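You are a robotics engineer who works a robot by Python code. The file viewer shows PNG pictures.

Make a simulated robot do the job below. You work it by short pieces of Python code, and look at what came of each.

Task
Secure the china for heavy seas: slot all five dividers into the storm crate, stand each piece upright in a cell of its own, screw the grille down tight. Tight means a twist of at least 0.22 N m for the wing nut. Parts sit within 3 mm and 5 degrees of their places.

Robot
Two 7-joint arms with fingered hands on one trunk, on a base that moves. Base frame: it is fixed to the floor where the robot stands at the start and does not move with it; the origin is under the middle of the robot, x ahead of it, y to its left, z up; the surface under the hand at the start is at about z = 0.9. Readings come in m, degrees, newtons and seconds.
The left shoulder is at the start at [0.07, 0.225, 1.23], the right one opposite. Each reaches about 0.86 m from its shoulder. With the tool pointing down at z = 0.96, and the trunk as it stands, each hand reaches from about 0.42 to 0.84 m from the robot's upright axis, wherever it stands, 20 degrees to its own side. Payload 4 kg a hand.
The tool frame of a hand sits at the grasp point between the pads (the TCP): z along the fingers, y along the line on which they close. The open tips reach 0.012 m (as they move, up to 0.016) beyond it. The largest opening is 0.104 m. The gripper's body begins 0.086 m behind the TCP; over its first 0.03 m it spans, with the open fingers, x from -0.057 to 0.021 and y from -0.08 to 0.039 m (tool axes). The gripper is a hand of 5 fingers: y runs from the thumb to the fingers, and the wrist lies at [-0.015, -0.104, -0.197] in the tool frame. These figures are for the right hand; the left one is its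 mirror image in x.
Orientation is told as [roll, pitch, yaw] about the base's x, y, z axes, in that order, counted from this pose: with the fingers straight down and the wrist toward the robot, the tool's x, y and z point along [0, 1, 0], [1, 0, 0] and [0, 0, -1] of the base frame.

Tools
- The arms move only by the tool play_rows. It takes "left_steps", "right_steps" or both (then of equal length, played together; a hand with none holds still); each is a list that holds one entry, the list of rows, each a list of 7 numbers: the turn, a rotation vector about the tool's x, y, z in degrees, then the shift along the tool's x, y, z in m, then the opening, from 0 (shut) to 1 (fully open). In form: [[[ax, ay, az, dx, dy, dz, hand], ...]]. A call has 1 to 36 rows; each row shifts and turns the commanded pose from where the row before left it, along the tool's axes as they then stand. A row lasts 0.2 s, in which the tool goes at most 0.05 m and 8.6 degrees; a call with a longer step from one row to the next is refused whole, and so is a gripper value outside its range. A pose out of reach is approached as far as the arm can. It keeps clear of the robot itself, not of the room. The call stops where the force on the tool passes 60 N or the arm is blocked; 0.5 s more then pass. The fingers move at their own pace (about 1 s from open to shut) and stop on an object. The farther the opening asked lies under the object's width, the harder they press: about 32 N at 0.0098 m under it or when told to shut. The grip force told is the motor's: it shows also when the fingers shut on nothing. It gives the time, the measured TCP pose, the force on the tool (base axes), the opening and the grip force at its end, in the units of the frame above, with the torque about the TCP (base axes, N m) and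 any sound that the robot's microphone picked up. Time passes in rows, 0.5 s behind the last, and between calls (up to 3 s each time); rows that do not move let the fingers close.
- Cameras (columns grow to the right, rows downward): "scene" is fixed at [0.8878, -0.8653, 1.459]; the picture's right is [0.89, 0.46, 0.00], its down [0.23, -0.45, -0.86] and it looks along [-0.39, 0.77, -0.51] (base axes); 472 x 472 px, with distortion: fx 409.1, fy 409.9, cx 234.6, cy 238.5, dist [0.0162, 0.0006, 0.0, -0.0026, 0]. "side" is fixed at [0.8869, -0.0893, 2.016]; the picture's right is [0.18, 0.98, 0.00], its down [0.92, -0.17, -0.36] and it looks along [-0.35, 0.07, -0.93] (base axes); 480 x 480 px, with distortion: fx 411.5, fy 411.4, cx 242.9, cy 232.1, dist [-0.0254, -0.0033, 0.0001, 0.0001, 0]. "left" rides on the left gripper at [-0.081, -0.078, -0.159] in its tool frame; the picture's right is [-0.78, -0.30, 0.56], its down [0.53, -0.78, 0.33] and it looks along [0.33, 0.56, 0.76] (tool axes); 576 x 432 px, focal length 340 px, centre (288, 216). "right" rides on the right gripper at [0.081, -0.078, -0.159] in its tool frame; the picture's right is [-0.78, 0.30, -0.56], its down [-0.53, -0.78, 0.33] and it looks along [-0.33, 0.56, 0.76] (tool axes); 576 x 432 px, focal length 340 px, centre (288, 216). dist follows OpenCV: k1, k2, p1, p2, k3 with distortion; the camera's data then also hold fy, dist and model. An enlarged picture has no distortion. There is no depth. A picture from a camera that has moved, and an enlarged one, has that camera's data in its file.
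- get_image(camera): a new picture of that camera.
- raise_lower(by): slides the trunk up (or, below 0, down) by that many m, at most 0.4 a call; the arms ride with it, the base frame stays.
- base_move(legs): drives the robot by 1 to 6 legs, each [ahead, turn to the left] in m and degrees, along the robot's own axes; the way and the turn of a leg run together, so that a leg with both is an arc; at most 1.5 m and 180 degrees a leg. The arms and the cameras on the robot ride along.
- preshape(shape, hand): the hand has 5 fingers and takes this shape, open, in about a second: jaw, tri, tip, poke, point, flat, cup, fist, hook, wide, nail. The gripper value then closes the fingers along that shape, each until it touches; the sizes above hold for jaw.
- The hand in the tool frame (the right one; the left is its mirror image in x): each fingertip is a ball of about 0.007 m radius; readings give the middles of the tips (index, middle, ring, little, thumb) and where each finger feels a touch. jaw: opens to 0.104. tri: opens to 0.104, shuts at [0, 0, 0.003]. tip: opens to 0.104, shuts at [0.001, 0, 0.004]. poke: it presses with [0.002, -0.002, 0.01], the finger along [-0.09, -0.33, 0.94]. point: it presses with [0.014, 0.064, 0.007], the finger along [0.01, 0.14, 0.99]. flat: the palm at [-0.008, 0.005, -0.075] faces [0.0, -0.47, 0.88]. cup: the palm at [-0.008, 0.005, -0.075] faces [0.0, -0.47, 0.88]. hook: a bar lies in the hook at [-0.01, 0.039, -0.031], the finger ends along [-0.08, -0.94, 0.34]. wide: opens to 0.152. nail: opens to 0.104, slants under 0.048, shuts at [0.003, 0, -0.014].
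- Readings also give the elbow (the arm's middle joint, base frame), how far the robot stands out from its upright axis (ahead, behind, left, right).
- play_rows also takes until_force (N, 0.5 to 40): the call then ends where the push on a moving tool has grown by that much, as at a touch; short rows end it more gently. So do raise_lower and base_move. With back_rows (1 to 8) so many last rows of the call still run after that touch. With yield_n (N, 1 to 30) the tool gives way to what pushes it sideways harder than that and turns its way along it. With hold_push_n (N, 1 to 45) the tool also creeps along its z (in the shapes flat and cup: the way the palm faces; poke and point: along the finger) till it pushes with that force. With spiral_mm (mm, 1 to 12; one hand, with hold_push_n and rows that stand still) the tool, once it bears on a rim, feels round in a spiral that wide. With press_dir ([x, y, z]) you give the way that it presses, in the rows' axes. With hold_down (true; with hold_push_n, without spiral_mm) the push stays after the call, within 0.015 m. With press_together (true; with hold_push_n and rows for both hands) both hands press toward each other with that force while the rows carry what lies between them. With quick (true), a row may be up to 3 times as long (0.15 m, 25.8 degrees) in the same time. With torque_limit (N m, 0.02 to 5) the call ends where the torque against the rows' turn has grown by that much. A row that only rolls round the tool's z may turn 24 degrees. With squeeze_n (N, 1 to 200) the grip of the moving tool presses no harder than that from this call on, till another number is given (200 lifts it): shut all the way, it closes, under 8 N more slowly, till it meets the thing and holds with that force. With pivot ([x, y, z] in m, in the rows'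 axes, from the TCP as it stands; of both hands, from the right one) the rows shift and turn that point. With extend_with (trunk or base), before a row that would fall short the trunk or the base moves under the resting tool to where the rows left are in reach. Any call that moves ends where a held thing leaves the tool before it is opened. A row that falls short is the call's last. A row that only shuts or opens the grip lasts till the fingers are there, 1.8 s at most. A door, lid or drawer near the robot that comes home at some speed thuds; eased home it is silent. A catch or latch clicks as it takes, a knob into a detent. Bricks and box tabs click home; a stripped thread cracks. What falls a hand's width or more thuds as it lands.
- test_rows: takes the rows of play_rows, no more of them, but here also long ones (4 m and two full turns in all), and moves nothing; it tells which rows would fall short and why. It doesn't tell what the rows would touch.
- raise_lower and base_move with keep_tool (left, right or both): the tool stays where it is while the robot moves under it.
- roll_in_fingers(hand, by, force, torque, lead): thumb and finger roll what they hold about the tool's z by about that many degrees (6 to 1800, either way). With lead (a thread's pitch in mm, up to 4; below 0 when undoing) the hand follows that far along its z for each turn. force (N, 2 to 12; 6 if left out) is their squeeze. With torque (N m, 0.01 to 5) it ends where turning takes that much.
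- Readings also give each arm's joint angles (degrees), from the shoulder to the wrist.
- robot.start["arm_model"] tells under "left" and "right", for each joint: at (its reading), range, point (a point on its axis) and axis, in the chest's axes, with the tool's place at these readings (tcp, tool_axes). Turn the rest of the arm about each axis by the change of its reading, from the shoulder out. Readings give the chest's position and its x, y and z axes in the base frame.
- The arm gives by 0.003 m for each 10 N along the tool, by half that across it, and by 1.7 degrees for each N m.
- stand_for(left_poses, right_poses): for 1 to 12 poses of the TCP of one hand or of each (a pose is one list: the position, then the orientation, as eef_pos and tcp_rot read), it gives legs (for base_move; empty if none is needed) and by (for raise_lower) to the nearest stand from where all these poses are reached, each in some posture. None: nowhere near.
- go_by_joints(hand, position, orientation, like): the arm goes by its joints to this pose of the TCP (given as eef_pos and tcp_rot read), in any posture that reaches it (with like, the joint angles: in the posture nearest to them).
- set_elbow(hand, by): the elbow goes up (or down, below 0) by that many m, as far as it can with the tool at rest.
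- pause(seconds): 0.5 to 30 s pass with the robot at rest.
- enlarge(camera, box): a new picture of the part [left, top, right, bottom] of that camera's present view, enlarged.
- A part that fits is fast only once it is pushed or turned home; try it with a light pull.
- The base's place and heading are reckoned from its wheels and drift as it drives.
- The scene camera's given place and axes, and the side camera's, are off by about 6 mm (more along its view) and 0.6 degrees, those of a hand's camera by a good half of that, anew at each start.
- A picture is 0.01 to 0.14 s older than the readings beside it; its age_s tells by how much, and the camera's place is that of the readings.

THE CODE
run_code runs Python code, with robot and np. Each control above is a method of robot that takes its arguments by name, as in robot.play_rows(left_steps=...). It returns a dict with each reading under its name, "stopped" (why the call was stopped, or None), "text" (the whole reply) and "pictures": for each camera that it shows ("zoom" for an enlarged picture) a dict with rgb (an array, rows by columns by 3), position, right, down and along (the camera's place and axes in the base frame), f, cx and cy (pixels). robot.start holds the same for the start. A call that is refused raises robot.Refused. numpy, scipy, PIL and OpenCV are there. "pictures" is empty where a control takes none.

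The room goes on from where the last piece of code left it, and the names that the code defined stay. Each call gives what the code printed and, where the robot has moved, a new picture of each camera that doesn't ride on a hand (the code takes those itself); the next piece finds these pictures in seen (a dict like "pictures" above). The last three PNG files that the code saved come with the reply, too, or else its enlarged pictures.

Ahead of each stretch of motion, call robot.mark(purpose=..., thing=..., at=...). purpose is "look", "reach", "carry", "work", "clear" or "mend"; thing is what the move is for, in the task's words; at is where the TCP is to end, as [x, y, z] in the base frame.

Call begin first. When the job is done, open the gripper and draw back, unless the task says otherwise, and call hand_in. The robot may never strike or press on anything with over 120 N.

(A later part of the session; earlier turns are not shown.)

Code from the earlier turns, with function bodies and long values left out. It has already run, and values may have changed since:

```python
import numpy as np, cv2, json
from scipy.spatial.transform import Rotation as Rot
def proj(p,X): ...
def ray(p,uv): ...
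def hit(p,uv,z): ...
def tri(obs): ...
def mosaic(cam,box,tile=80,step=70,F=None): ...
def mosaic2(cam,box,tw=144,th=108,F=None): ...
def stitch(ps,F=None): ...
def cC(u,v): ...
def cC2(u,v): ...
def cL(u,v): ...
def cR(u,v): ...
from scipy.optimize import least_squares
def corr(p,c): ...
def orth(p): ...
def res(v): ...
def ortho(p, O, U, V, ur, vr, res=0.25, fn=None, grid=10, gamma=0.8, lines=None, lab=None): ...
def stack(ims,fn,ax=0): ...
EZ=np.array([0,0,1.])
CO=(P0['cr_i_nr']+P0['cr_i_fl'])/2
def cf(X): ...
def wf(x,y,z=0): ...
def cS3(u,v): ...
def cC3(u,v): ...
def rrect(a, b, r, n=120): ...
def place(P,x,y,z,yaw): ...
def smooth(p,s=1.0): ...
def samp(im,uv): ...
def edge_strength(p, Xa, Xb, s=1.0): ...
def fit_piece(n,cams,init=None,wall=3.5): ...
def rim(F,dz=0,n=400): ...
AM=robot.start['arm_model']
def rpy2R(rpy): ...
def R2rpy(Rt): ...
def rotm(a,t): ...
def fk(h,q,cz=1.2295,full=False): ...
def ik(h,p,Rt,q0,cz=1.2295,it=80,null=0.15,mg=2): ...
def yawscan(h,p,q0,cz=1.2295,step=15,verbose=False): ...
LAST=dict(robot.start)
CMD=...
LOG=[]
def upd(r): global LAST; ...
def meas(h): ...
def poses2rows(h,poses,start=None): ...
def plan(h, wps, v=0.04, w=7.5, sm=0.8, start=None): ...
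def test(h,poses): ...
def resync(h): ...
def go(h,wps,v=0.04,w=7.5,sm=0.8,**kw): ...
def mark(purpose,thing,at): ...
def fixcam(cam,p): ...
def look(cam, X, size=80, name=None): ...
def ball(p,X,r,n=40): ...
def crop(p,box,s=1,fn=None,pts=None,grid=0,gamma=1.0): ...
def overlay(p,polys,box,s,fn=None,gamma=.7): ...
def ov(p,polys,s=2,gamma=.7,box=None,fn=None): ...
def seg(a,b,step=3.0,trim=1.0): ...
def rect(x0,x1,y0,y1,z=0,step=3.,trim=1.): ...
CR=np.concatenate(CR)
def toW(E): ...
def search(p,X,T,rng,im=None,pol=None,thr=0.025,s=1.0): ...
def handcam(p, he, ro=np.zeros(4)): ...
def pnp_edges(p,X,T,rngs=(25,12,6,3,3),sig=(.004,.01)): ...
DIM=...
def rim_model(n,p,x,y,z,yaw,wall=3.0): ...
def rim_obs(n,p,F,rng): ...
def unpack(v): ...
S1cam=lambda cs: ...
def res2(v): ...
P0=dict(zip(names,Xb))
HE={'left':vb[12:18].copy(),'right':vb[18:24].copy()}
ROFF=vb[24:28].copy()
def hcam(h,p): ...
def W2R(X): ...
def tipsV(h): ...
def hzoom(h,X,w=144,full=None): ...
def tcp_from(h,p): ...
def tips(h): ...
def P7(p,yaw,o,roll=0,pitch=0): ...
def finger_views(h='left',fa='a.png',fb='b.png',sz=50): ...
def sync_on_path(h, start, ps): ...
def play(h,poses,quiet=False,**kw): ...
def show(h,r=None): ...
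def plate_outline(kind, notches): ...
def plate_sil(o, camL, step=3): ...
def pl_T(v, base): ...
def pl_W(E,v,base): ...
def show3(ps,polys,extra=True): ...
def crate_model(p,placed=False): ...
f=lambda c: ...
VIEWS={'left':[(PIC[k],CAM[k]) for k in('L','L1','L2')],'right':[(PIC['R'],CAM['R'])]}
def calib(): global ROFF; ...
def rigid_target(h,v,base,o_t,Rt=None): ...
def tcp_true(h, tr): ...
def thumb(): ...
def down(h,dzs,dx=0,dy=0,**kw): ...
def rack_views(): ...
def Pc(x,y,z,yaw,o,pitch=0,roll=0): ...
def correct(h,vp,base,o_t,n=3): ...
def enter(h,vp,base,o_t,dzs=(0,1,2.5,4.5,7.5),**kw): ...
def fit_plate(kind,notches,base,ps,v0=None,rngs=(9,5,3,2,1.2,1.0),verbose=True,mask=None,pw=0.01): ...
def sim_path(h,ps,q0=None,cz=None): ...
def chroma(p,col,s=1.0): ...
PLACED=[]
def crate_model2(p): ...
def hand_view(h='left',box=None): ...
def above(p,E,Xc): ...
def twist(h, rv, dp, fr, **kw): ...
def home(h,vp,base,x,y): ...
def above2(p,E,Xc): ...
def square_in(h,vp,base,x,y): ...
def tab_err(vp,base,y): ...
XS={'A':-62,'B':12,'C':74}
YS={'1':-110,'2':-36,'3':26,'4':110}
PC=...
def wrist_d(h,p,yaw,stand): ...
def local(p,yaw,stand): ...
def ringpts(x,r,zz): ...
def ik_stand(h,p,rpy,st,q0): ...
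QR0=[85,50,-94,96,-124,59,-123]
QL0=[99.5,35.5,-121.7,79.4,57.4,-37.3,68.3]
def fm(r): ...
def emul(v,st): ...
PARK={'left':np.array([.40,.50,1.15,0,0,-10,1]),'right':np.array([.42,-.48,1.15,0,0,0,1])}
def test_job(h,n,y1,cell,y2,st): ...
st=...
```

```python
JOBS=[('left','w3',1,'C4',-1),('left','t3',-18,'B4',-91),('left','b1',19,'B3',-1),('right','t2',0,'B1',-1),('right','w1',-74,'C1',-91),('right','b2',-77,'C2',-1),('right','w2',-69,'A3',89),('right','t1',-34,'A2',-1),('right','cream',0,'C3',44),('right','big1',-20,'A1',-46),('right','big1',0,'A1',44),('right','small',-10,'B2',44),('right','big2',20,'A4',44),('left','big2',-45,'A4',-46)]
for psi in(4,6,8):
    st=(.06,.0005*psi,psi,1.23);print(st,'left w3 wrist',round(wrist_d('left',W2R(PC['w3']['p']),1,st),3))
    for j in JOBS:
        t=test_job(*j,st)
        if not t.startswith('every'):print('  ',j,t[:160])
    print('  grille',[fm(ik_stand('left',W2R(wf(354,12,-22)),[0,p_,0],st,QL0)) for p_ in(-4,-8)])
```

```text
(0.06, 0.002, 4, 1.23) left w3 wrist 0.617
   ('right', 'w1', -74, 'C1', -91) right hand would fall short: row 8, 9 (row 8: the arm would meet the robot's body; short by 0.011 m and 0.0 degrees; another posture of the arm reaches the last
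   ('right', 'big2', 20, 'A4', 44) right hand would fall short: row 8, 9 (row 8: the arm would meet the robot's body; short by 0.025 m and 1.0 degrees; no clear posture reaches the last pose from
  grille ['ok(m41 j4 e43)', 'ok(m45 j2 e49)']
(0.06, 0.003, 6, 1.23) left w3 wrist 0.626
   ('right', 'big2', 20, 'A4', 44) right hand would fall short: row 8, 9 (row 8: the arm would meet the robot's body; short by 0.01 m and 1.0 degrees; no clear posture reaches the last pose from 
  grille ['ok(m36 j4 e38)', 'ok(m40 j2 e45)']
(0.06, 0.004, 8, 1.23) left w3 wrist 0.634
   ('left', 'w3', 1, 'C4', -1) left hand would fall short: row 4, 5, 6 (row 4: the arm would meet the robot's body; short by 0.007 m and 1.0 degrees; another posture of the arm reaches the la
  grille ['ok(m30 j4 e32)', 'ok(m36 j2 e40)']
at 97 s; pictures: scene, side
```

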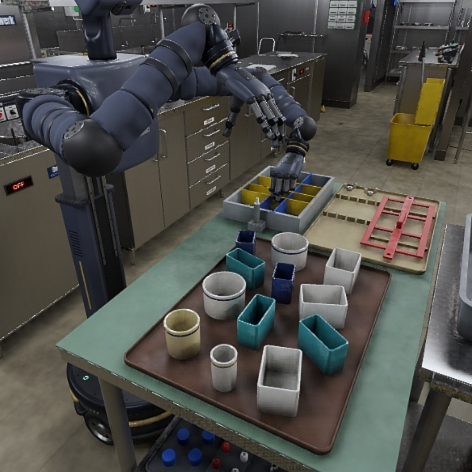

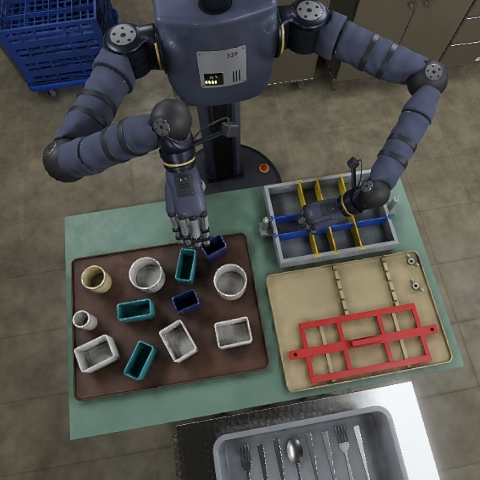

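```python
print(len(VIEWS['left']));oldR=ROFF.copy();calib()
RO4=ROFF.copy()
for h in CMD: CMD[h]['p']=CMD[h]['p']+(oldR[:3]+ROFF[:3])/2
ROFF=np.zeros(4)
def R2V(p): return CO+rotm([0,0,1],RO4[3])@(np.asarray(p)-CO)+RO4[:3]
def hcam(h,p): return handcam(orth(dict(p)),HE[h],RO4)
def measV(h,r=None):
    r=r or LAST;return R2V(r[h+'_eef_pos']),rotm([0,0,1],RO4[3])@rpy2R(r[h+'_tcp_rot'])
def show(h,r=None):
    r=r or LAST;pm,Rr=measV(h,r);dp=(pm-CMD[h]['p'])*1000;dr=np.degrees(Rot.from_matrix(Rr@rpy2R(CMD[h]['rpy']).T).as_rotvec())
    print(h,'t',r.get('time'),'cmd(crate)',cf(CMD[h]['p']).round(1),CMD[h]['rpy'].round(2),'dev',dp.round(1),dr.round(1),'F',r.get(h+'_ft_force'),'M',r.get(h+'_moment'),'w',r.get(h+'_width'),'grip',r.get(h+'_grip_force'),'touch',r.get(h+'_touch'),'| STOP '+r['stopped'] if r.get('stopped') else '',[(k,v) for k,v in r.items() if 'sound' in k or 'heard' in k or k==h+'_mean force'],[l for l in r['text'].split('\n') if ':' not in l or 'short' in l or 'sound' in l])
def sync_on_path(h,start,ps):
    pm=measV(h)[0];pts=np.vstack([start,ps]);best=None
    for a,b in zip(pts[:-1],pts[1:]):
        d=b[:3]-a[:3];n=d@d
        if n<1e-12:continue
        t=np.clip((pm-a[:3])@d/n,0,1);q=a+t*(b-a);e=np.linalg.norm(q[:3]-pm)
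        if best is None or e<best[0]:best=(e,q)
    if best is not None: CMD[h].update(p=best[1][:3].copy(),rpy=best[1][3:6].copy())
def play2(pl,pr,**kw):
    n=max(len(pl),len(pr));pl=np.vstack([pl]+[pl[-1:]]*(n-len(pl)));pr=np.vstack([pr]+[pr[-1:]]*(n-len(pr)))
    a=dict(left_steps=[poses2rows('left',pl)],right_steps=[poses2rows('right',pr)])
    t=robot.test_rows(**a)['text']
    if not t.startswith('every row'): print(t);return None
    r=upd(robot.play_rows(**a,**kw))
    for h,ps in(('left',pl),('right',pr)): CMD[h].update(p=ps[-1,:3].copy(),rpy=ps[-1,3:6].copy(),o=float(ps[-1,6]));show(h,r)
    return r
c=np.r_[CMD['left']['p'],CMD['left']['rpy'],0.16]
mark('clear','divider (near yellow)',wf(20,-90,120))
r=play('left',[c],quiet=True)
p0=c[:3]
pl=plan('left',[(p0+EZ*.025,None,None,.015),(p0+EZ*.06,[0,-5,-85],.3),(wf(20,-90,120),[0,0,-25],.78)],v=.035)
pr=plan('right',[(np.array([.52,-.50,1.14]),[0,0,-10],None)],v=.035)
r=play2(pl,pr)
```

```text
14
heL [ 0.3714  2.7569 -6.0799] [-0.0202 -0.1515 -0.1114] heR [-2.7659  0.6212 -1.0601] [-0.0246  0.1241 -0.0793] ROFF [ 4.1611 -0.5607 -0.1028] 0.0010319666027025515
[[-0.2 -0.5 -0.2 -0.   0.1  0.6]
 [-0.5 -0.1 -0.3  1.2  0.3 -0.8]
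 [ 0.8  0.7  1.3  0.2 -0.1 -0.4]
 [-0.3  0.6 -0.1 -0.7 -0.  -0.1]
 [ 0.9  0.8  1.  -0.8 -0.3  0.1]
 [ 0.1 -0.8  0.9 -0.5  0.1 -2.4]
 [-0.7 -0.2  0.2 -0.3  0.2  0.4]
 [ 0.5  0.2  0.4  0.4  0.5  1.2]
 [-1.3  1.2  0.9 -1.2 -1.5  2.2]
 [ 0.4 -0.7  0.7  0.1  0.4  0.2]
 [ 0.   0.7 -2.2 -1.6  1.2 -0.1]
 [-0.1 -0.6 -0.2 -0.1  0.9  0.4]
 [ 0.7 -1.7 -1.2 -0.2 -0.3  0.4]
 [-0.7  0.6 -1.2  0.1 -0.1 -1.8]
 [ 0.2 -0.2  0.1  0.2  0.  -0. ]]
left t 101.4 cmd(crate) [ 20. -90. 120.] [  0.   0. -25.] dev [-1.1 -0.2 -0.3] [ 0.3  0.2 -0.3] F [-0.6, 0.4, 0.8] M [-0.02, -0.04, -0.03] w 0.0804 grip 0.1 touch None  [] []
right t 101.4 cmd(crate) [  49.  -734.4  186.2] [  0.   0. -10.] dev [-0.1 -0.6 -1.1] [ 0.1 -0.   0.3] F [-0.3, 0.9, 0.1] M [-0.01, -0.01, -0.01] w 0.1036 grip 0.2 touch None  [] []
at 101 s; pictures: scene, side
```

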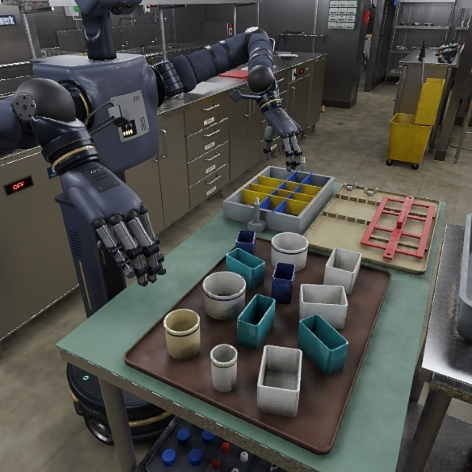

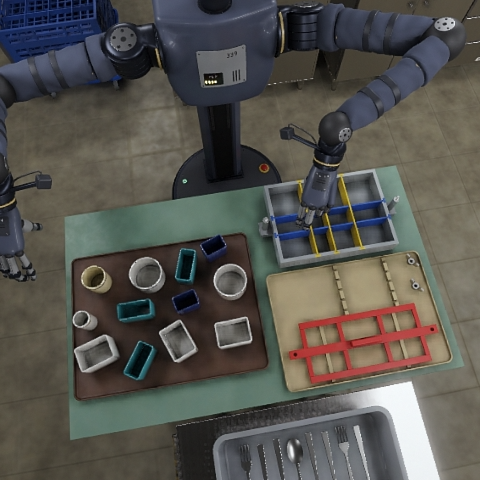

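```python
for nm,y in(('y1',-62),('y2',-10),('y3',62)):
    E=np.concatenate([seg((a,y+s*2,0),(b,y+s*2,0),3,2) for s in(1,-1) for a,b in((-108,-18),(-10,34),(42,108))]);Xw,Tw=toW(E);PLACED.append((Xw,Tw,np.zeros(len(E)),0))
for i in(0,1):
    Xw,Tw,sd,x=PLACED[i];PLACED[i]=(Xw[sd==0],Tw[sd==0],sd[sd==0],x)
# grille edges as extra landmarks while it lies on the tray
GE=np.concatenate([seg((278.7,-147,-38.4),(278.7,171.5,-38.4),4),seg((429.8,-147,-38.4),(429.8,172,-38.4),4)])
_cm2=crate_model2
def crate_model(p,placed=False): return toW(CR)
hv0=hand_view('left',[192,0,576,432]);a0,b0=tcp_true('left',hv0);print('before',cf(a0).round(1),R2rpy(b0).round(2))
pose0=LAST['robot x, y, heading']
mark('reach','china (stand nearer the tray)',W2R(PC['w3']['p']))
r=upd(robot.base_move(legs=[[0.06,6]]));print(r['text'])
```

```text
hand cam corr [ 1.5 -0.5 -0.7] [ 0.21 -0.01  0.03] (np.int64(538), np.float64(0.6180437110968129))
before [ 20.  -90.4 118.9] [  0.26   0.32 -25.36]
time: 103.0
left_eef_pos: [0.5406, 0.1993, 1.0717]
left_tcp_rot: [0.0, 0.2, -19.0]
left_ft_force: [-0.1, -0.3, 1.0]
left_moment: [0.0, 0.04, 0.02]
left_width: 0.0804
left_grip_force: 0.0
left_shape: tri
left_fingertips: [[-0.0091, 0.0471, 0.0043], [0.0094, 0.0474, 0.0038], [0.024, -0.0071, -0.0565], [0.0361, -0.0077, -0.0624], [0.0003, -0.0483, 0.0031]]
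left_joint angles: [119.1, 51.5, -117.0, 123.0, 73.4, -52.3, 54.2]
left_elbow: [0.277, 0.5006, 1.3313]
right_eef_pos: [0.6261, -0.4403, 1.1376]
right_tcp_rot: [0.0, 0.1, -3.7]
right_ft_force: [-0.2, 0.4, -0.7]
right_moment: [-0.03, 0.01, 0.01]
right_width: 0.1037
right_grip_force: 0.0
right_shape: jaw
right_fingertips: [[0.0063, 0.0575, 0.0032], [-0.0113, 0.0584, 0.0045], [-0.0277, 0.0591, 0.0001], [-0.0431, 0.0578, -0.019], [0.0001, -0.0593, 0.0018]]
right_joint angles: [76.6, 83.8, -57.0, 98.8, -103.3, 75.8, -156.2]
right_elbow: [0.2395, -0.5328, 1.2324]
trunk travel left (down, up): [-0.728, 0.212]
robot x, y, heading: [0.0607, 0.0005, 5.6]
stands out: [0.591, 0.27, 0.546, 0.612]
chest position: [0.0612, 0.0037, 1.2332]
chest axes: [[0.9948, 0.1022, -0.001], [-0.1022, 0.9948, 0.0001], [0.001, 0.0, 1.0]]
at 103 s; pictures: scene, side, 808_zoom.png, 809_zoom.png, 810_zoom.png
```

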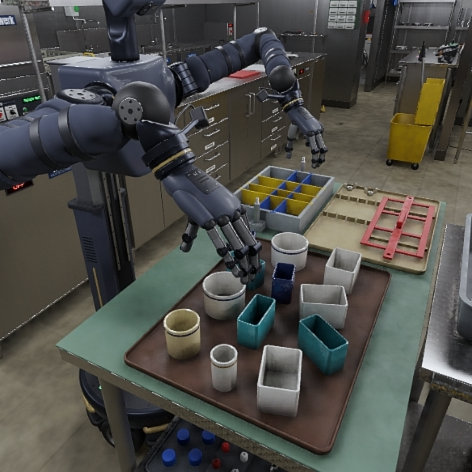

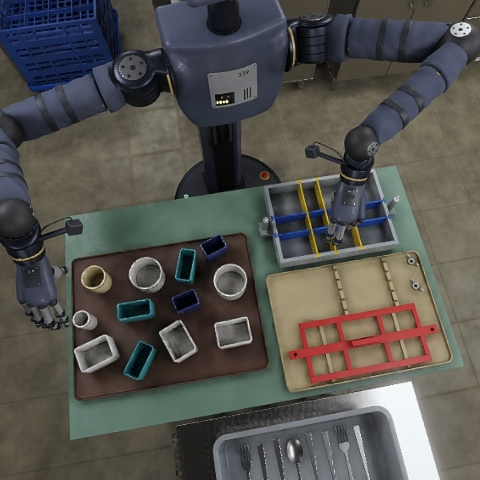

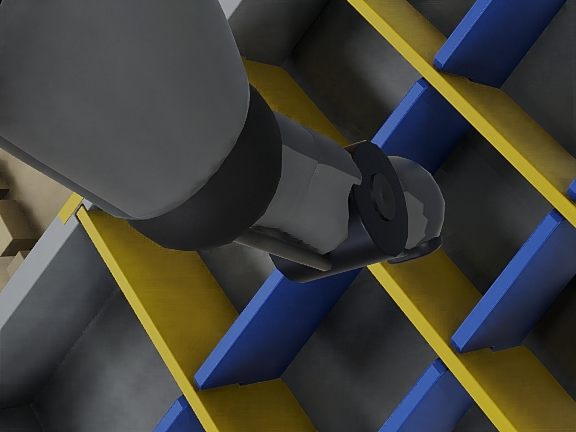

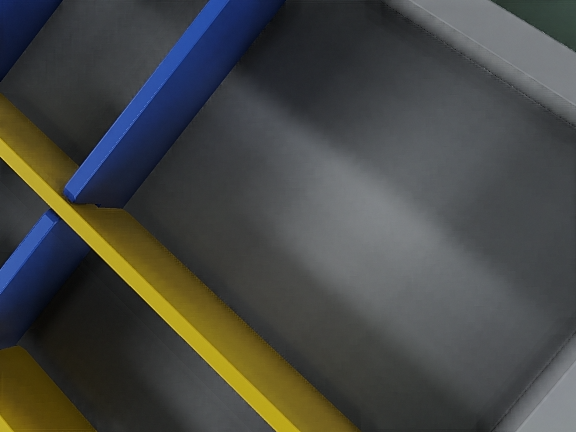

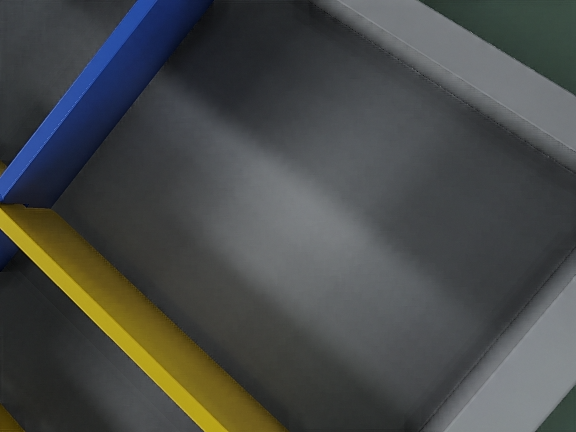

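```python
VIEWS_OLD={h:list(VIEWS[h]) for h in VIEWS};VIEWS={'left':[],'right':[]}
rawL=orth(mosaic2('left',[192,0,576,432],192,144));p=hcam('left',rawL)
Xm,Tm=crate_model2(p);Xg,Tg=toW(GE);Xm=np.vstack([Xm,Xg]);Tm=np.vstack([Tm,Tg])
cc,_,st=pnp_edges(p,Xm,Tm,(14,10,5,3,3),(.002,.002));print(cc[:3]*1000,np.degrees(cc[3:]),st);hv1=corr(p,cc)
a1,b1=tcp_true('left',hv1);print('after',cf(a1).round(1),R2rpy(b1).round(2),'reading',cf(measV('left')[0]).round(1),R2rpy(measV('left')[1]).round(2))
ov(hv1,[Xm],.9,fn='a.png')
rawR=orth(mosaic2('right',[0,0,420,432],192,144));pR=hcam('right',rawR)
def rimF(n): d=PC[n];return [*d['p'],d['yaw'] or 0,DIM[n][0],DIM[n][1]]
def china_edges(p,ns):
    Xs=[];Ts=[]
    for n in ns:
        F=rimF(n);P,N=rim_model(n,p,*F[:4]);Xw=place(P,*F[:3],np.radians(F[3]));Xs.append(Xw);Ts.append((place(P+N[:,::-1]*[-1,1],*F[:3],np.radians(F[3]))-Xw)*1000)
    return np.vstack(Xs),np.vstack(Ts)
Xr,Tr=china_edges(pR,list(PC))
cc,_,st=pnp_edges(pR,Xr,Tr,(16,10,6,3,3),(.003,.003));print(cc[:3]*1000,np.degrees(cc[3:]),st);hr1=corr(pR,cc)
a2,b2=tcp_true('right',hr1);print('right',cf(a2).round(1),R2rpy(b2).round(2),'reading',cf(measV('right')[0]).round(1),R2rpy(measV('right')[1]).round(2))
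ov(hr1,[Xr],.9,fn='b.png');
```

```text
[-0.2172 -4.8108 -2.7176] [1.3091 0.1432 0.1365] (np.int64(407), np.float64(0.5878655320357318))
after [ 62.3 -36.2 117. ] [  1.25   0.77 -18.89] reading [ 63.7 -35.4 117.8] [ -0.    0.2 -19. ]
[ 4.5583  2.5488 -3.4476] [-0.0141  0.1196  0.1493] (np.int64(793), np.float64(0.43344849061408003))
right [ 161.7 -670.8  179.8] [-0.06  0.1  -3.69] reading [ 158.5 -673.7  183.7] [ 0.   0.1 -3.7]
at 103 s; pictures: a.png, b.png
```

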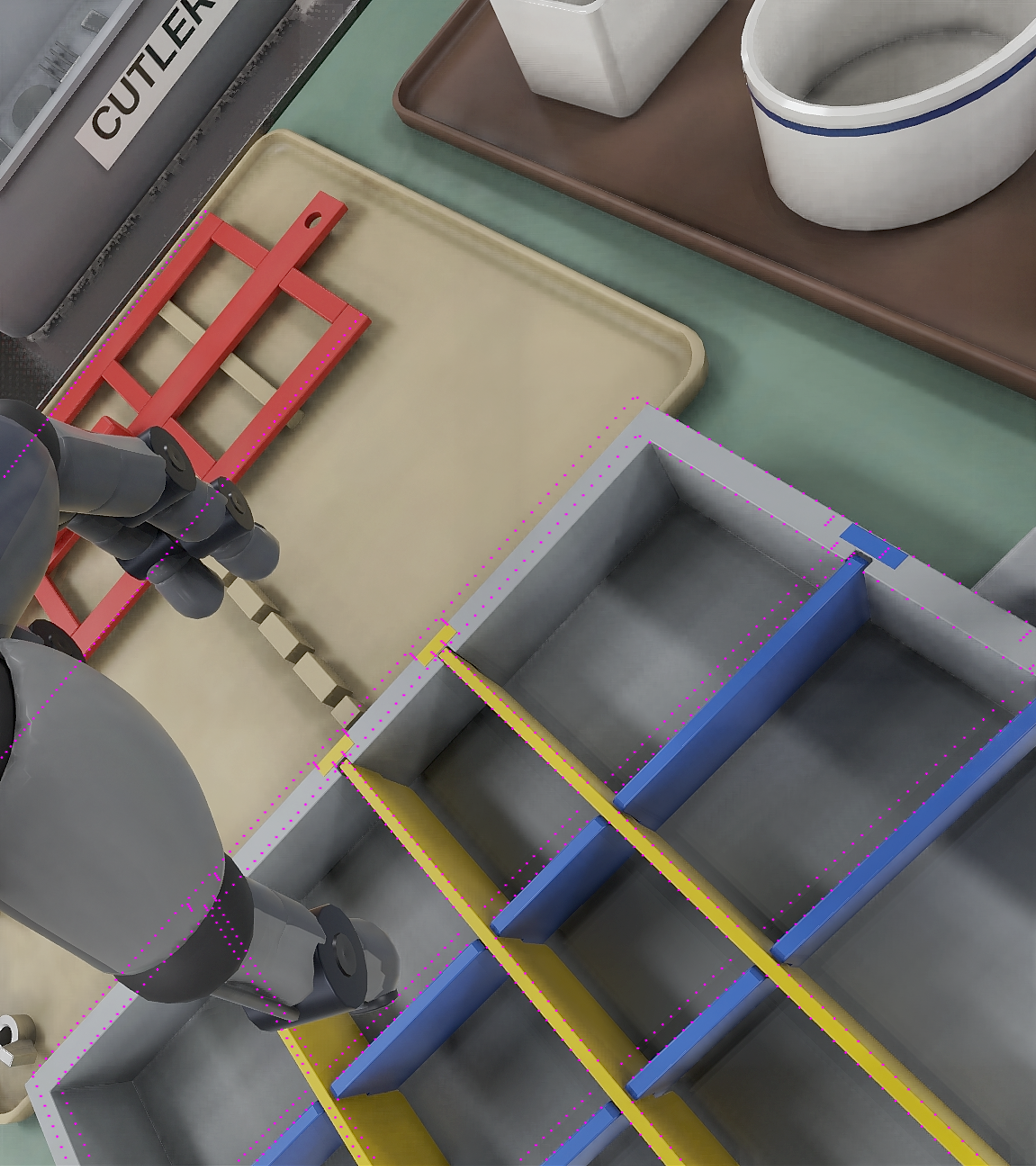

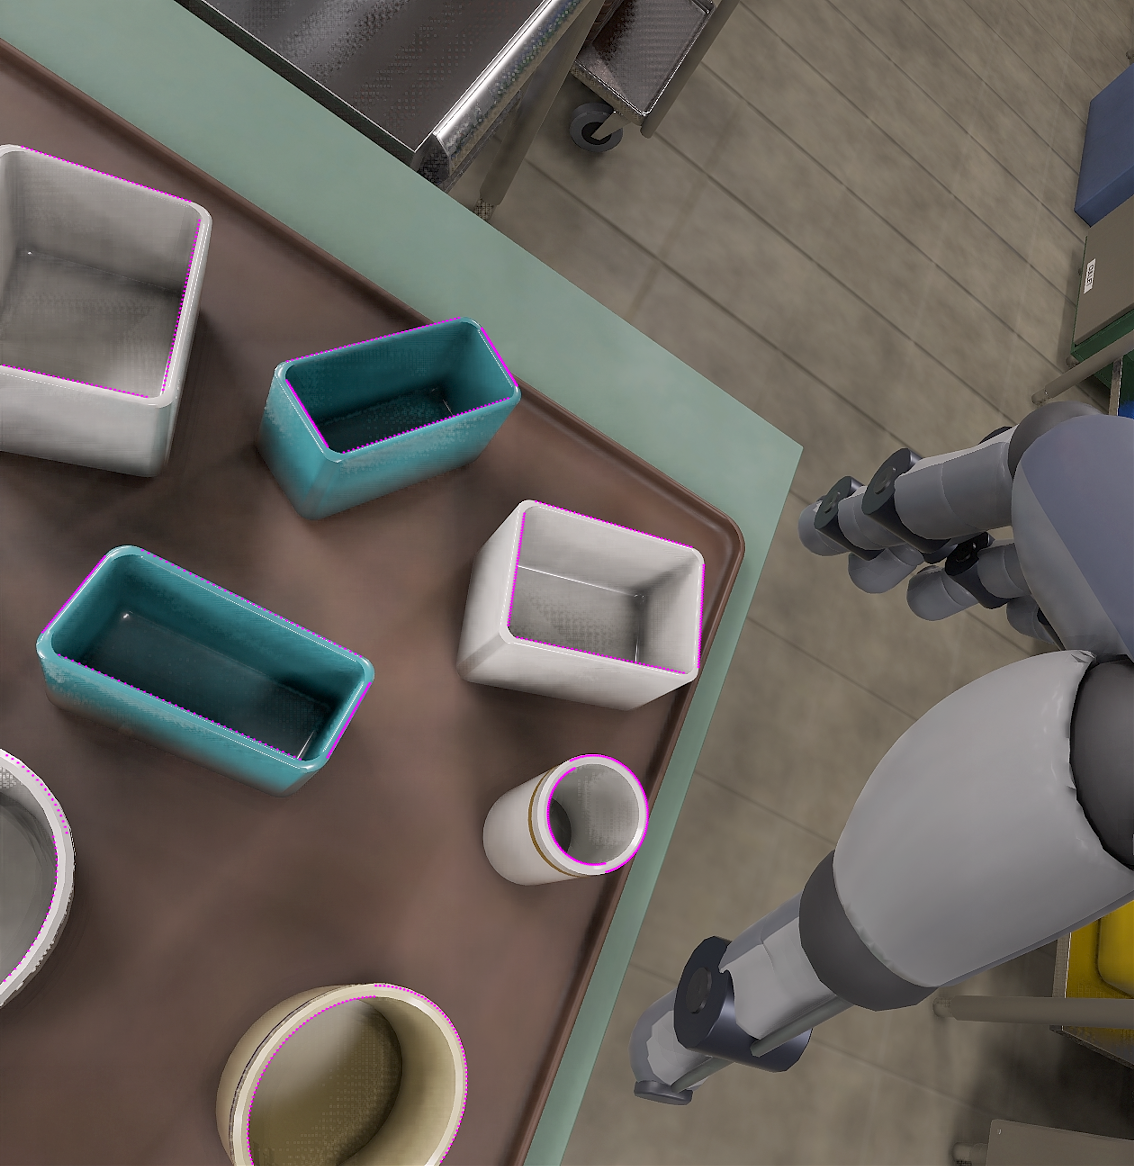

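```python
pts=[((118,-166,0),(647,406)),((108,-156,0),(651,443)),((115,-62,0),(437,646)),((115,-10,0),(336,755)),((38,-163,0),(874,545)),((118,166,0),(26,1087)),((354.3,-172.6,-38.2),(313,220)),((-14,-62,0),(771,966))]
p=hcam('left',rawL)
f=lambda c:np.r_[np.concatenate([proj(corr(p,c),wf(*a))-np.array(uv)/.9 for a,uv in pts])/2,c[:3]/.006,c[3:]/.004]
c=least_squares(f,np.zeros(6),loss='soft_l1').x;print(c[:3]*1000,np.degrees(c[3:]),f(c).round(1));p=corr(p,c)
cc,_,st=pnp_edges(p,Xm,Tm,(5,3,3),(.001,.001));print(cc[:3]*1000,np.degrees(cc[3:]),st);hv1=corr(p,cc)
a1,b1=tcp_true('left',hv1);print('after',cf(a1).round(1),R2rpy(b1).round(2),'reading',cf(measV('left')[0]).round(1),R2rpy(measV('left')[1]).round(2))
ar,br=tcp_from('left',rawL);print('raw cam tcp',cf(R2V(ar)).round(1),R2rpy(br).round(2));ar,br=tcp_from('right',rawR);print('raw cam tcp R',cf(R2V(ar)).round(1),R2rpy(br).round(2))
ov(hv1,[Xm],.9,fn='a.png')
ims=[]
for h in('left','right'):
    pm,Rr=measV(h);T_=pm+np.array(LAST[h+'_fingertips'])@Rr.T
    pc=look('scene',pm,70,'k_'+h+'c');pS=look('side',pm,70,'k_'+h+'s')
    ims.append(stack([ov(pc,[ball(pc,t,.007) for t in T_],1.5,gamma=.55),ov(pS,[ball(pS,t,.007) for t in T_],1.5,gamma=.55)],None,1))
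stack(ims,'b.png');
```

```text
[ 4.6265  1.7039 -3.3589] [0.0771 0.1167 0.0546] [ 0.6 -1.5 -0.3 -0.6  0.3  0.2  0.3  1.1  0.1  0.6 -0.3  0.2  0.2  0.8 -0.8 -0.6  0.8  0.3 -0.6  0.3  0.5  0.2]
[ 0.8682 -0.1004  0.5169] [-0.0547  0.2545  0.1462] (np.int64(594), np.float64(0.7146714894884714))
after [ 67.3 -33.2 115.3] [ -0.04   0.57 -18.84] reading [ 63.7 -35.4 117.8] [ -0.    0.2 -19. ]
raw cam tcp [ 63.  -35.3 118.8] [  0.06   0.21 -19.04]
raw cam tcp R [ 157.3 -673.5  183.4] [-0.04 -0.02 -3.84]
at 103 s; pictures: a.png, b.png
```

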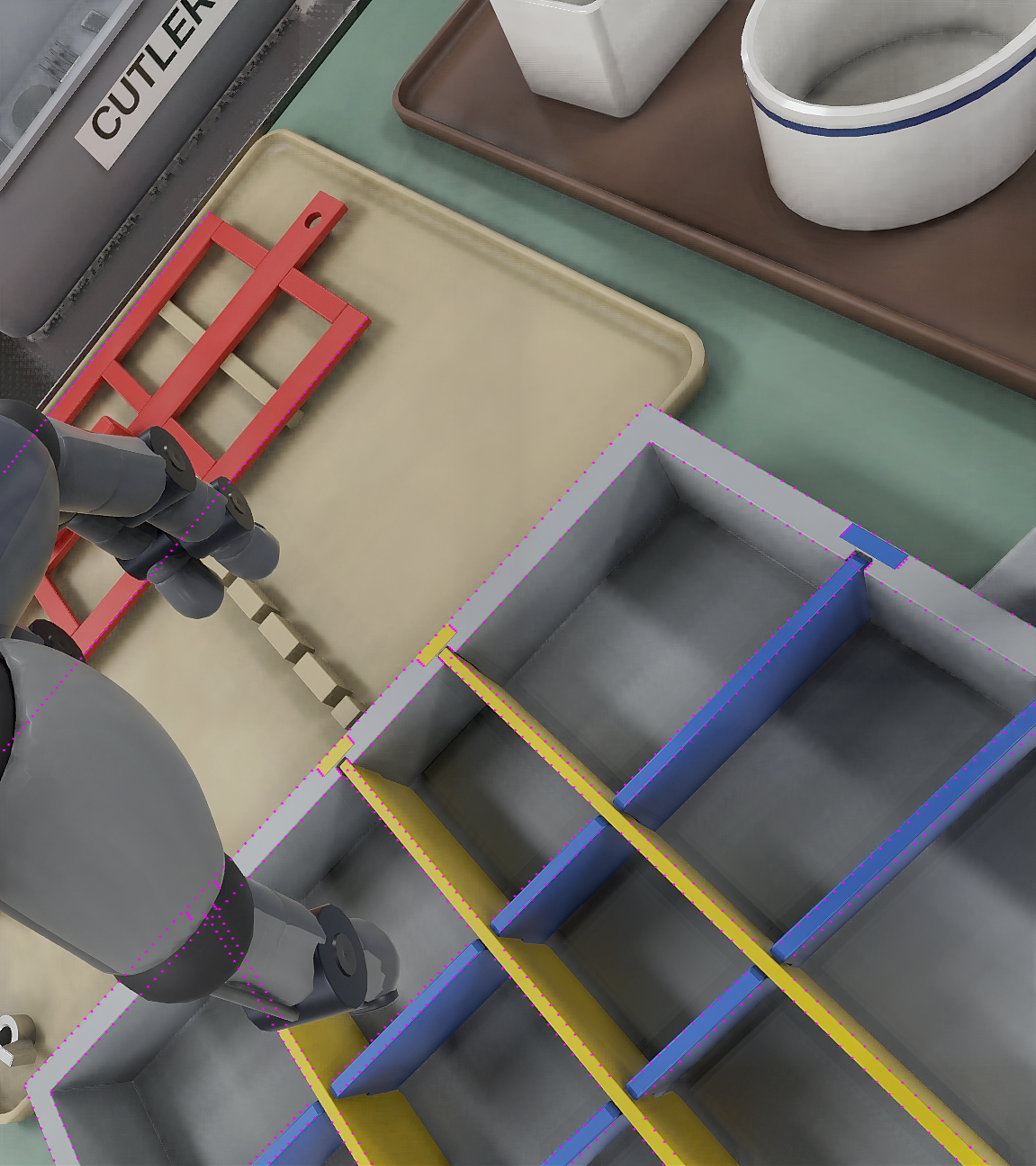

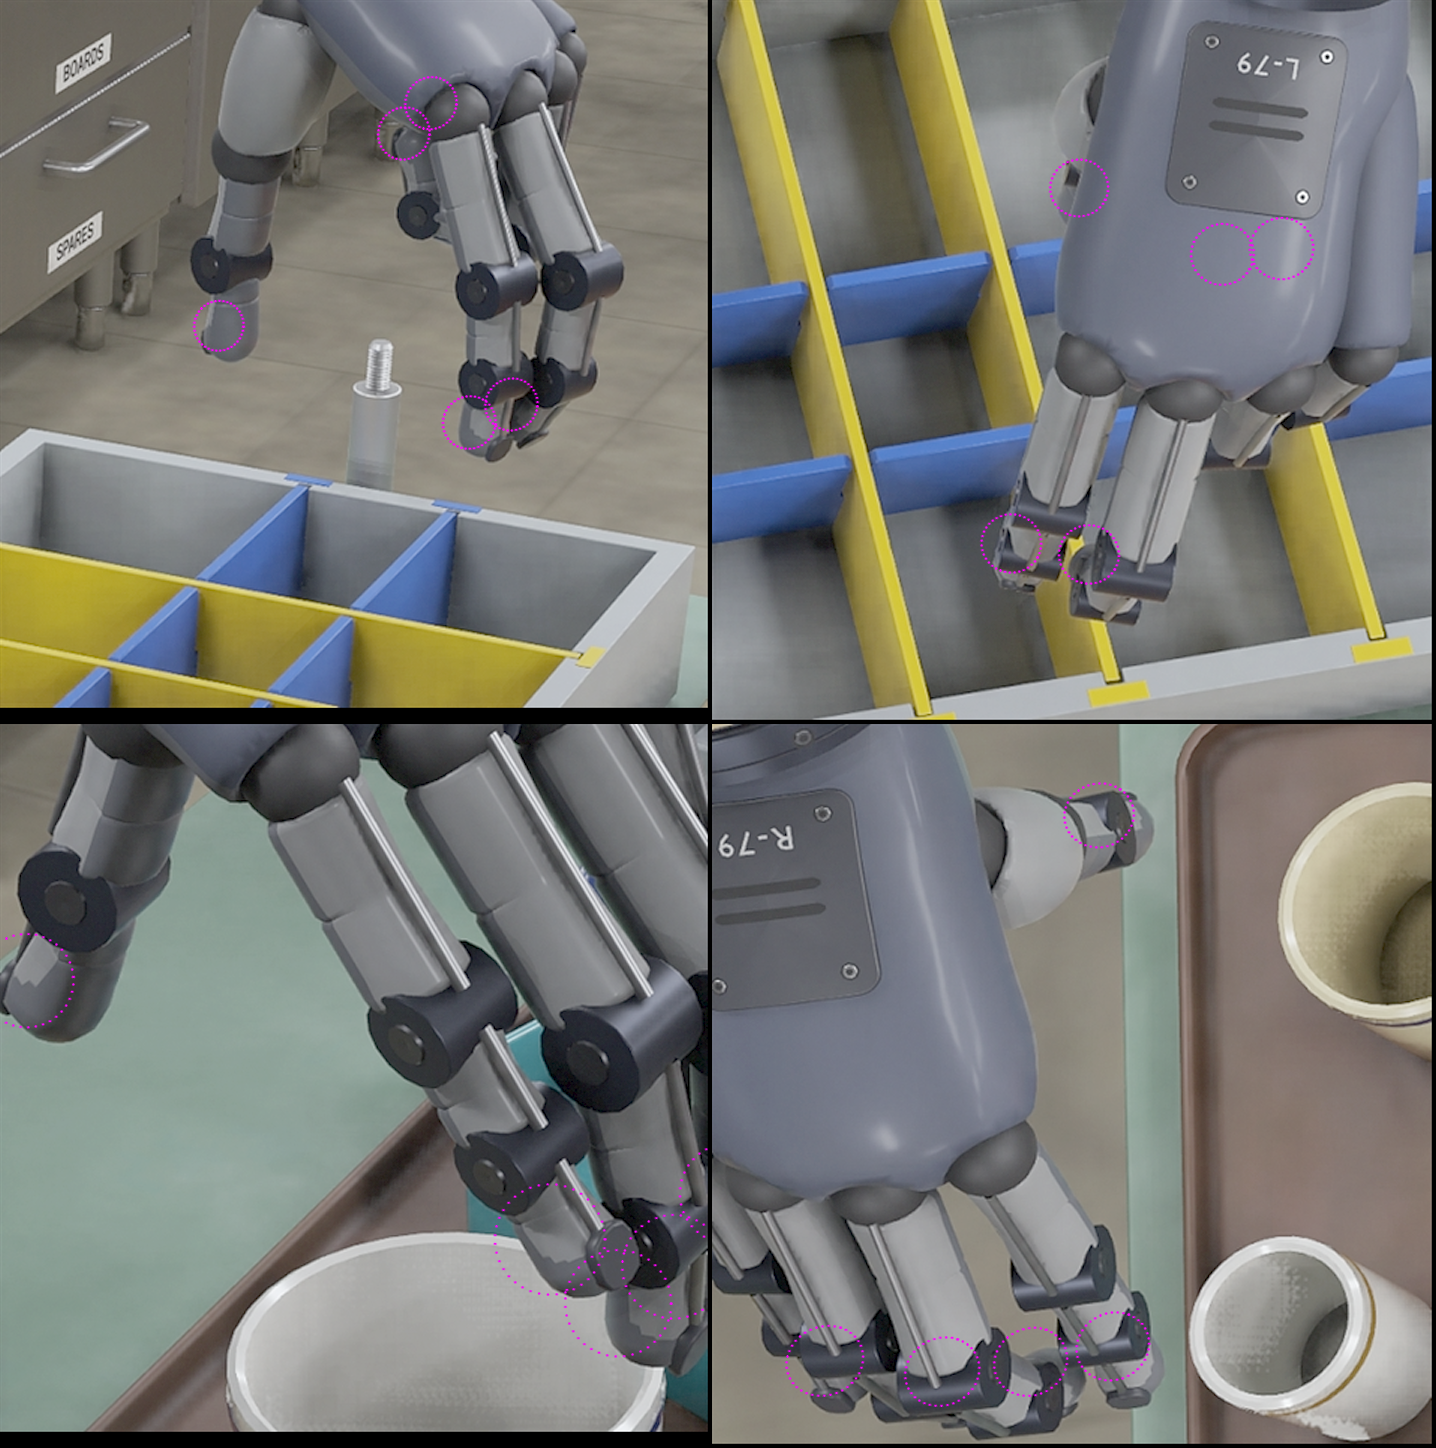

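```python
old={h:dict(CMD[h]) for h in CMD}
def Tb(v): return Rot.from_euler('xyz',np.radians(v[3:6])).as_matrix()
def f(v):
    Rb=Tb(v);t=v[:3]/1000;o=[(Rb@a0+t-a1)/.0007,(Rb@old['right']['p']+t-a2)/.0015,np.degrees(Rot.from_matrix((Rb@b0)@b1.T).as_rotvec())/.2,np.degrees(Rot.from_matrix((Rb@rpy2R(old['right']['rpy']))@b2.T).as_rotvec())/.25,[v[2]/1.0,v[3]/.2,v[4]/.3]]
    return np.concatenate(o)
vT=least_squares(f,[60,0,0,0,0,6.]).x;print(vT,f(vT).round(1))
for h in CMD:
    CMD[h]['p']=Tb(vT)@old[h]['p']+vT[:3]/1000;CMD[h]['rpy']=R2rpy(Tb(vT)@rpy2R(old[h]['rpy']));print(h,cf(CMD[h]['p']),CMD[h]['rpy'])
RO4=RO4+np.array([.0039,.0023,-.0031,0])
for h in CMD: show(h)
ST=(vT[0]/1000,vT[1]/1000,vT[5],1.23)
def test_job(h,n,y1,cell,y2):
    a=PC[n]['p'];b=wf(XS[cell[0]],YS[cell[1]],12);o='left' if h=='right' else 'right'
    K=[np.r_[a+EZ*.06,0,0,y1,1],np.r_[a,0,0,y1,1],np.r_[a+EZ*.11,0,0,y1,1],np.r_[(a+b)/2+EZ*.11,0,0,(y1+y2)/2,1],np.r_[b+EZ*.11,0,0,y2,1],np.r_[b,0,0,y2,1]]
    c=np.r_[CMD[h]['p'],CMD[h]['rpy'],1];up_=c+[0,0,.1*(c[2]<1.02),0,0,0,0]
    ps=[up_,up_,(up_+K[0])/2+[0,0,.03,0,0,0,0]]+K
    co=np.r_[CMD[o]['p'],CMD[o]['rpy'],1];po=[co+[0,0,.1*(co[2]<1.02),0,0,0,0]]+[PARKV[o]]*(len(ps)-1)
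    t=robot.test_rows(**{h+'_steps':[poses2rows(h,ps)],o+'_steps':[poses2rows(o,po)]})['text']
    return ' / '.join(l for l in t.split('\n') if 'fingertips' not in l)[:200]
PARKV={'left':np.array([.50,.58,1.13,0,0,0,1]),'right':np.r_[CMD['right']['p'],CMD['right']['rpy'],1]}
for j in JOBS: print(j,test_job(*j))
```

```text
[59.5079  4.3343 -0.8591  0.0522  0.3283  6.1062] [-0.9 -0.  -0.   1.8  0.1  1.4  1.1 -0.  -2.1  0.3  0.9 -0.8 -0.9  0.3  1.1]
left [ 66.6622 -32.9077 116.3881] [ -0.0914   0.3196 -18.8942]
right [ 164.4746 -670.5933  181.8868] [-0.0056  0.3324 -3.894 ]
left t 103.0 cmd(crate) [ 66.7 -32.9 116.4] [ -0.09   0.32 -18.89] dev [ 0.9 -0.1 -1.7] [ 0.  -0.1 -0.1] F [-0.1, -0.3, 1.0] M [0.0, 0.04, 0.02] w 0.0804 grip 0.0 touch [[-0.009, 0.0013, 0.0032], [0.0081, 0.0003, 0.0038], None, None, [0.0, -0.0029, 0.0031]]  [('left_mean force', [-0.01, 0.05, 0.65])] []
right t 103.0 cmd(crate) [ 164.5 -670.6  181.9] [-0.01  0.33 -3.89] dev [-2.2 -0.7 -1.3] [-0.  -0.2  0.2] F [-0.2, 0.4, -0.7] M [-0.03, 0.01, 0.01] w 0.1037 grip 0.0 touch None  [('right_mean force', [-0.29, 0.07, 0.0])] []
('left', 'w3', 1, 'C4', -1) every row is in reach
('left', 't3', -18, 'B4', -91) every row is in reach
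('left', 'b1', 19, 'B3', -1) every row is in reach
('right', 't2', 0, 'B1', -1) every row is in reach
('right', 'w1', -74, 'C1', -91) every row is in reach
('right', 'b2', -77, 'C2', -1) every row is in reach
('right', 'w2', -69, 'A3', 89) every row is in reach
('right', 't1', -34, 'A2', -1) every row is in reach
('right', 'cream', 0, 'C3', 44) every row is in reach
('right', 'big1', -20, 'A1', -46) every row is in reach
('right', 'big1', 0, 'A1', 44) every row is in reach
('right', 'small', -10, 'B2', 44) every row is in reach
('right', 'big2', 20, 'A4', 44) right hand would fall short: row 8, 9 (row 8: the arm would meet the robot's body; short by 0.01 m and 1.0 degrees; no clear posture reaches the last pose from here; it does with the tool turned by [0
('left', 'big2', -45, 'A4', -46) every row is in reach
at 103 s; pictures: scene, side
```

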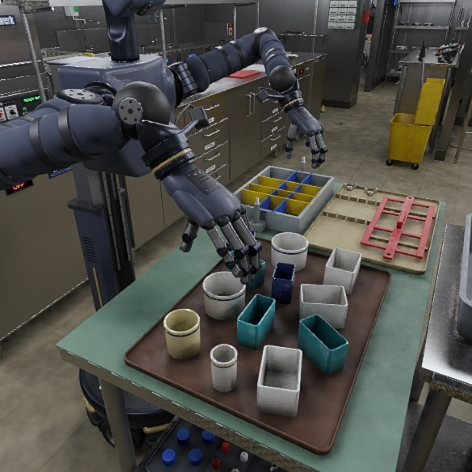

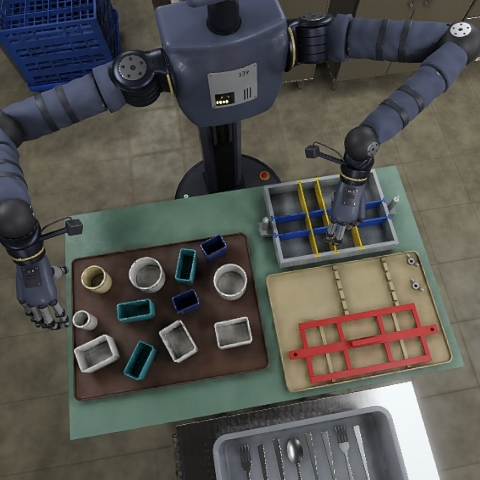

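```python
def upd(r):
    global LAST
    LAST={k:v for k,v in r.items() if k!='pictures'};LOG.append(LAST);return r
def safe_play(h,ps,**kw):
    t=test(h,ps) if len(ps)<=36 else 'every row (not tested)'
    if not t.startswith('every row'): print('NOT MOVED:',t[:400]);return None
    return play(h,ps,**kw)
LEFT=set(PC)
def locate_hand(h,ns=None,fn=None,box=None):
    raw=orth(mosaic2(h,box or ([144,0,576,432] if h=='left' else [0,0,432,432]),216,162));p=hcam(h,raw)
    Xr,Tr=china_edges(p,ns or sorted(LEFT))
    cc,_,st=pnp_edges(p,Xr,Tr,(10,6,4,3,3),(.002,.001));q=corr(p,cc);a,b=tcp_true(h,q)
    d=(a-CMD[h]['p'])*1000;dr=np.degrees(Rot.from_matrix(b@rpy2R(CMD[h]['rpy']).T).as_rotvec())
    print('locate',st,'cam corr',(cc[:3]*1000).round(1),np.degrees(cc[3:]).round(2),'true-cmd',d.round(1),dr.round(2))
    if fn: ov(q,[Xr]+[ball(q,t,.007) for t in a+np.array(LAST[h+'_fingertips'])[[0,1,4]]@b.T],1.0,fn=fn)
    return q,d,dr
def tipviews(h,fn='b.png',sz=80,off=np.zeros(3)):
    T_=tips(h)[[0,1,4]]+off/1000;pc=look('scene',CMD[h]['p'],sz,'hc');pS=look('side',CMD[h]['p'],sz,'hs')
    stack([ov(pc,[ball(pc,t,.007) for t in T_],1.6,gamma=.6),ov(pS,[ball(pS,t,.007) for t in T_],1.6,gamma=.6)],fn,1)
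n='w3';h='left';a=PC[n]['p'];y1=PC[n]['yaw']-90
mark('reach','china (white dish)',a-EZ*.0015)
ps=plan(h,[(a+[-.03,.04,.06],[0,0,y1],None),(a+EZ*.035,None,None,.025),(a+EZ*.016,None,None,.014)],v=.04)
r=safe_play(h,ps)
if r:
    print(r['left_joint angles'],r['left_fingertips'])
    q,d,dr=locate_hand(h,fn='a.png');tipviews(h,off=d)
```

```text
left t 106.1 cmd(crate) [ 276.5 -320.8   24.7] [0.   0.   1.22] dev [-1.2  0.1 -1.1] [ 0.  -0.1 -0. ] F [0.1, -0.9, -0.3] M [0.02, -0.03, -0.03] w 0.0805 grip 0.0 touch None  [] []
[85.5, -18.6, -94.3, 36.4, 58.3, -63.0, 59.6] [[-0.0091, 0.0471, 0.0043], [0.0094, 0.0474, 0.0038], [0.024, -0.0071, -0.0565], [0.0361, -0.0077, -0.0624], [0.0003, -0.0483, 0.0031]]
locate (np.int64(229), np.float64(0.45195710087906743)) cam corr [ 0.1 -4.4  6.9] [0.51 1.31 0.46] true-cmd [-5.4 -2.8  3.3] [0.55 1.18 0.43]
at 106 s; pictures: scene, side, a.png, b.png
```

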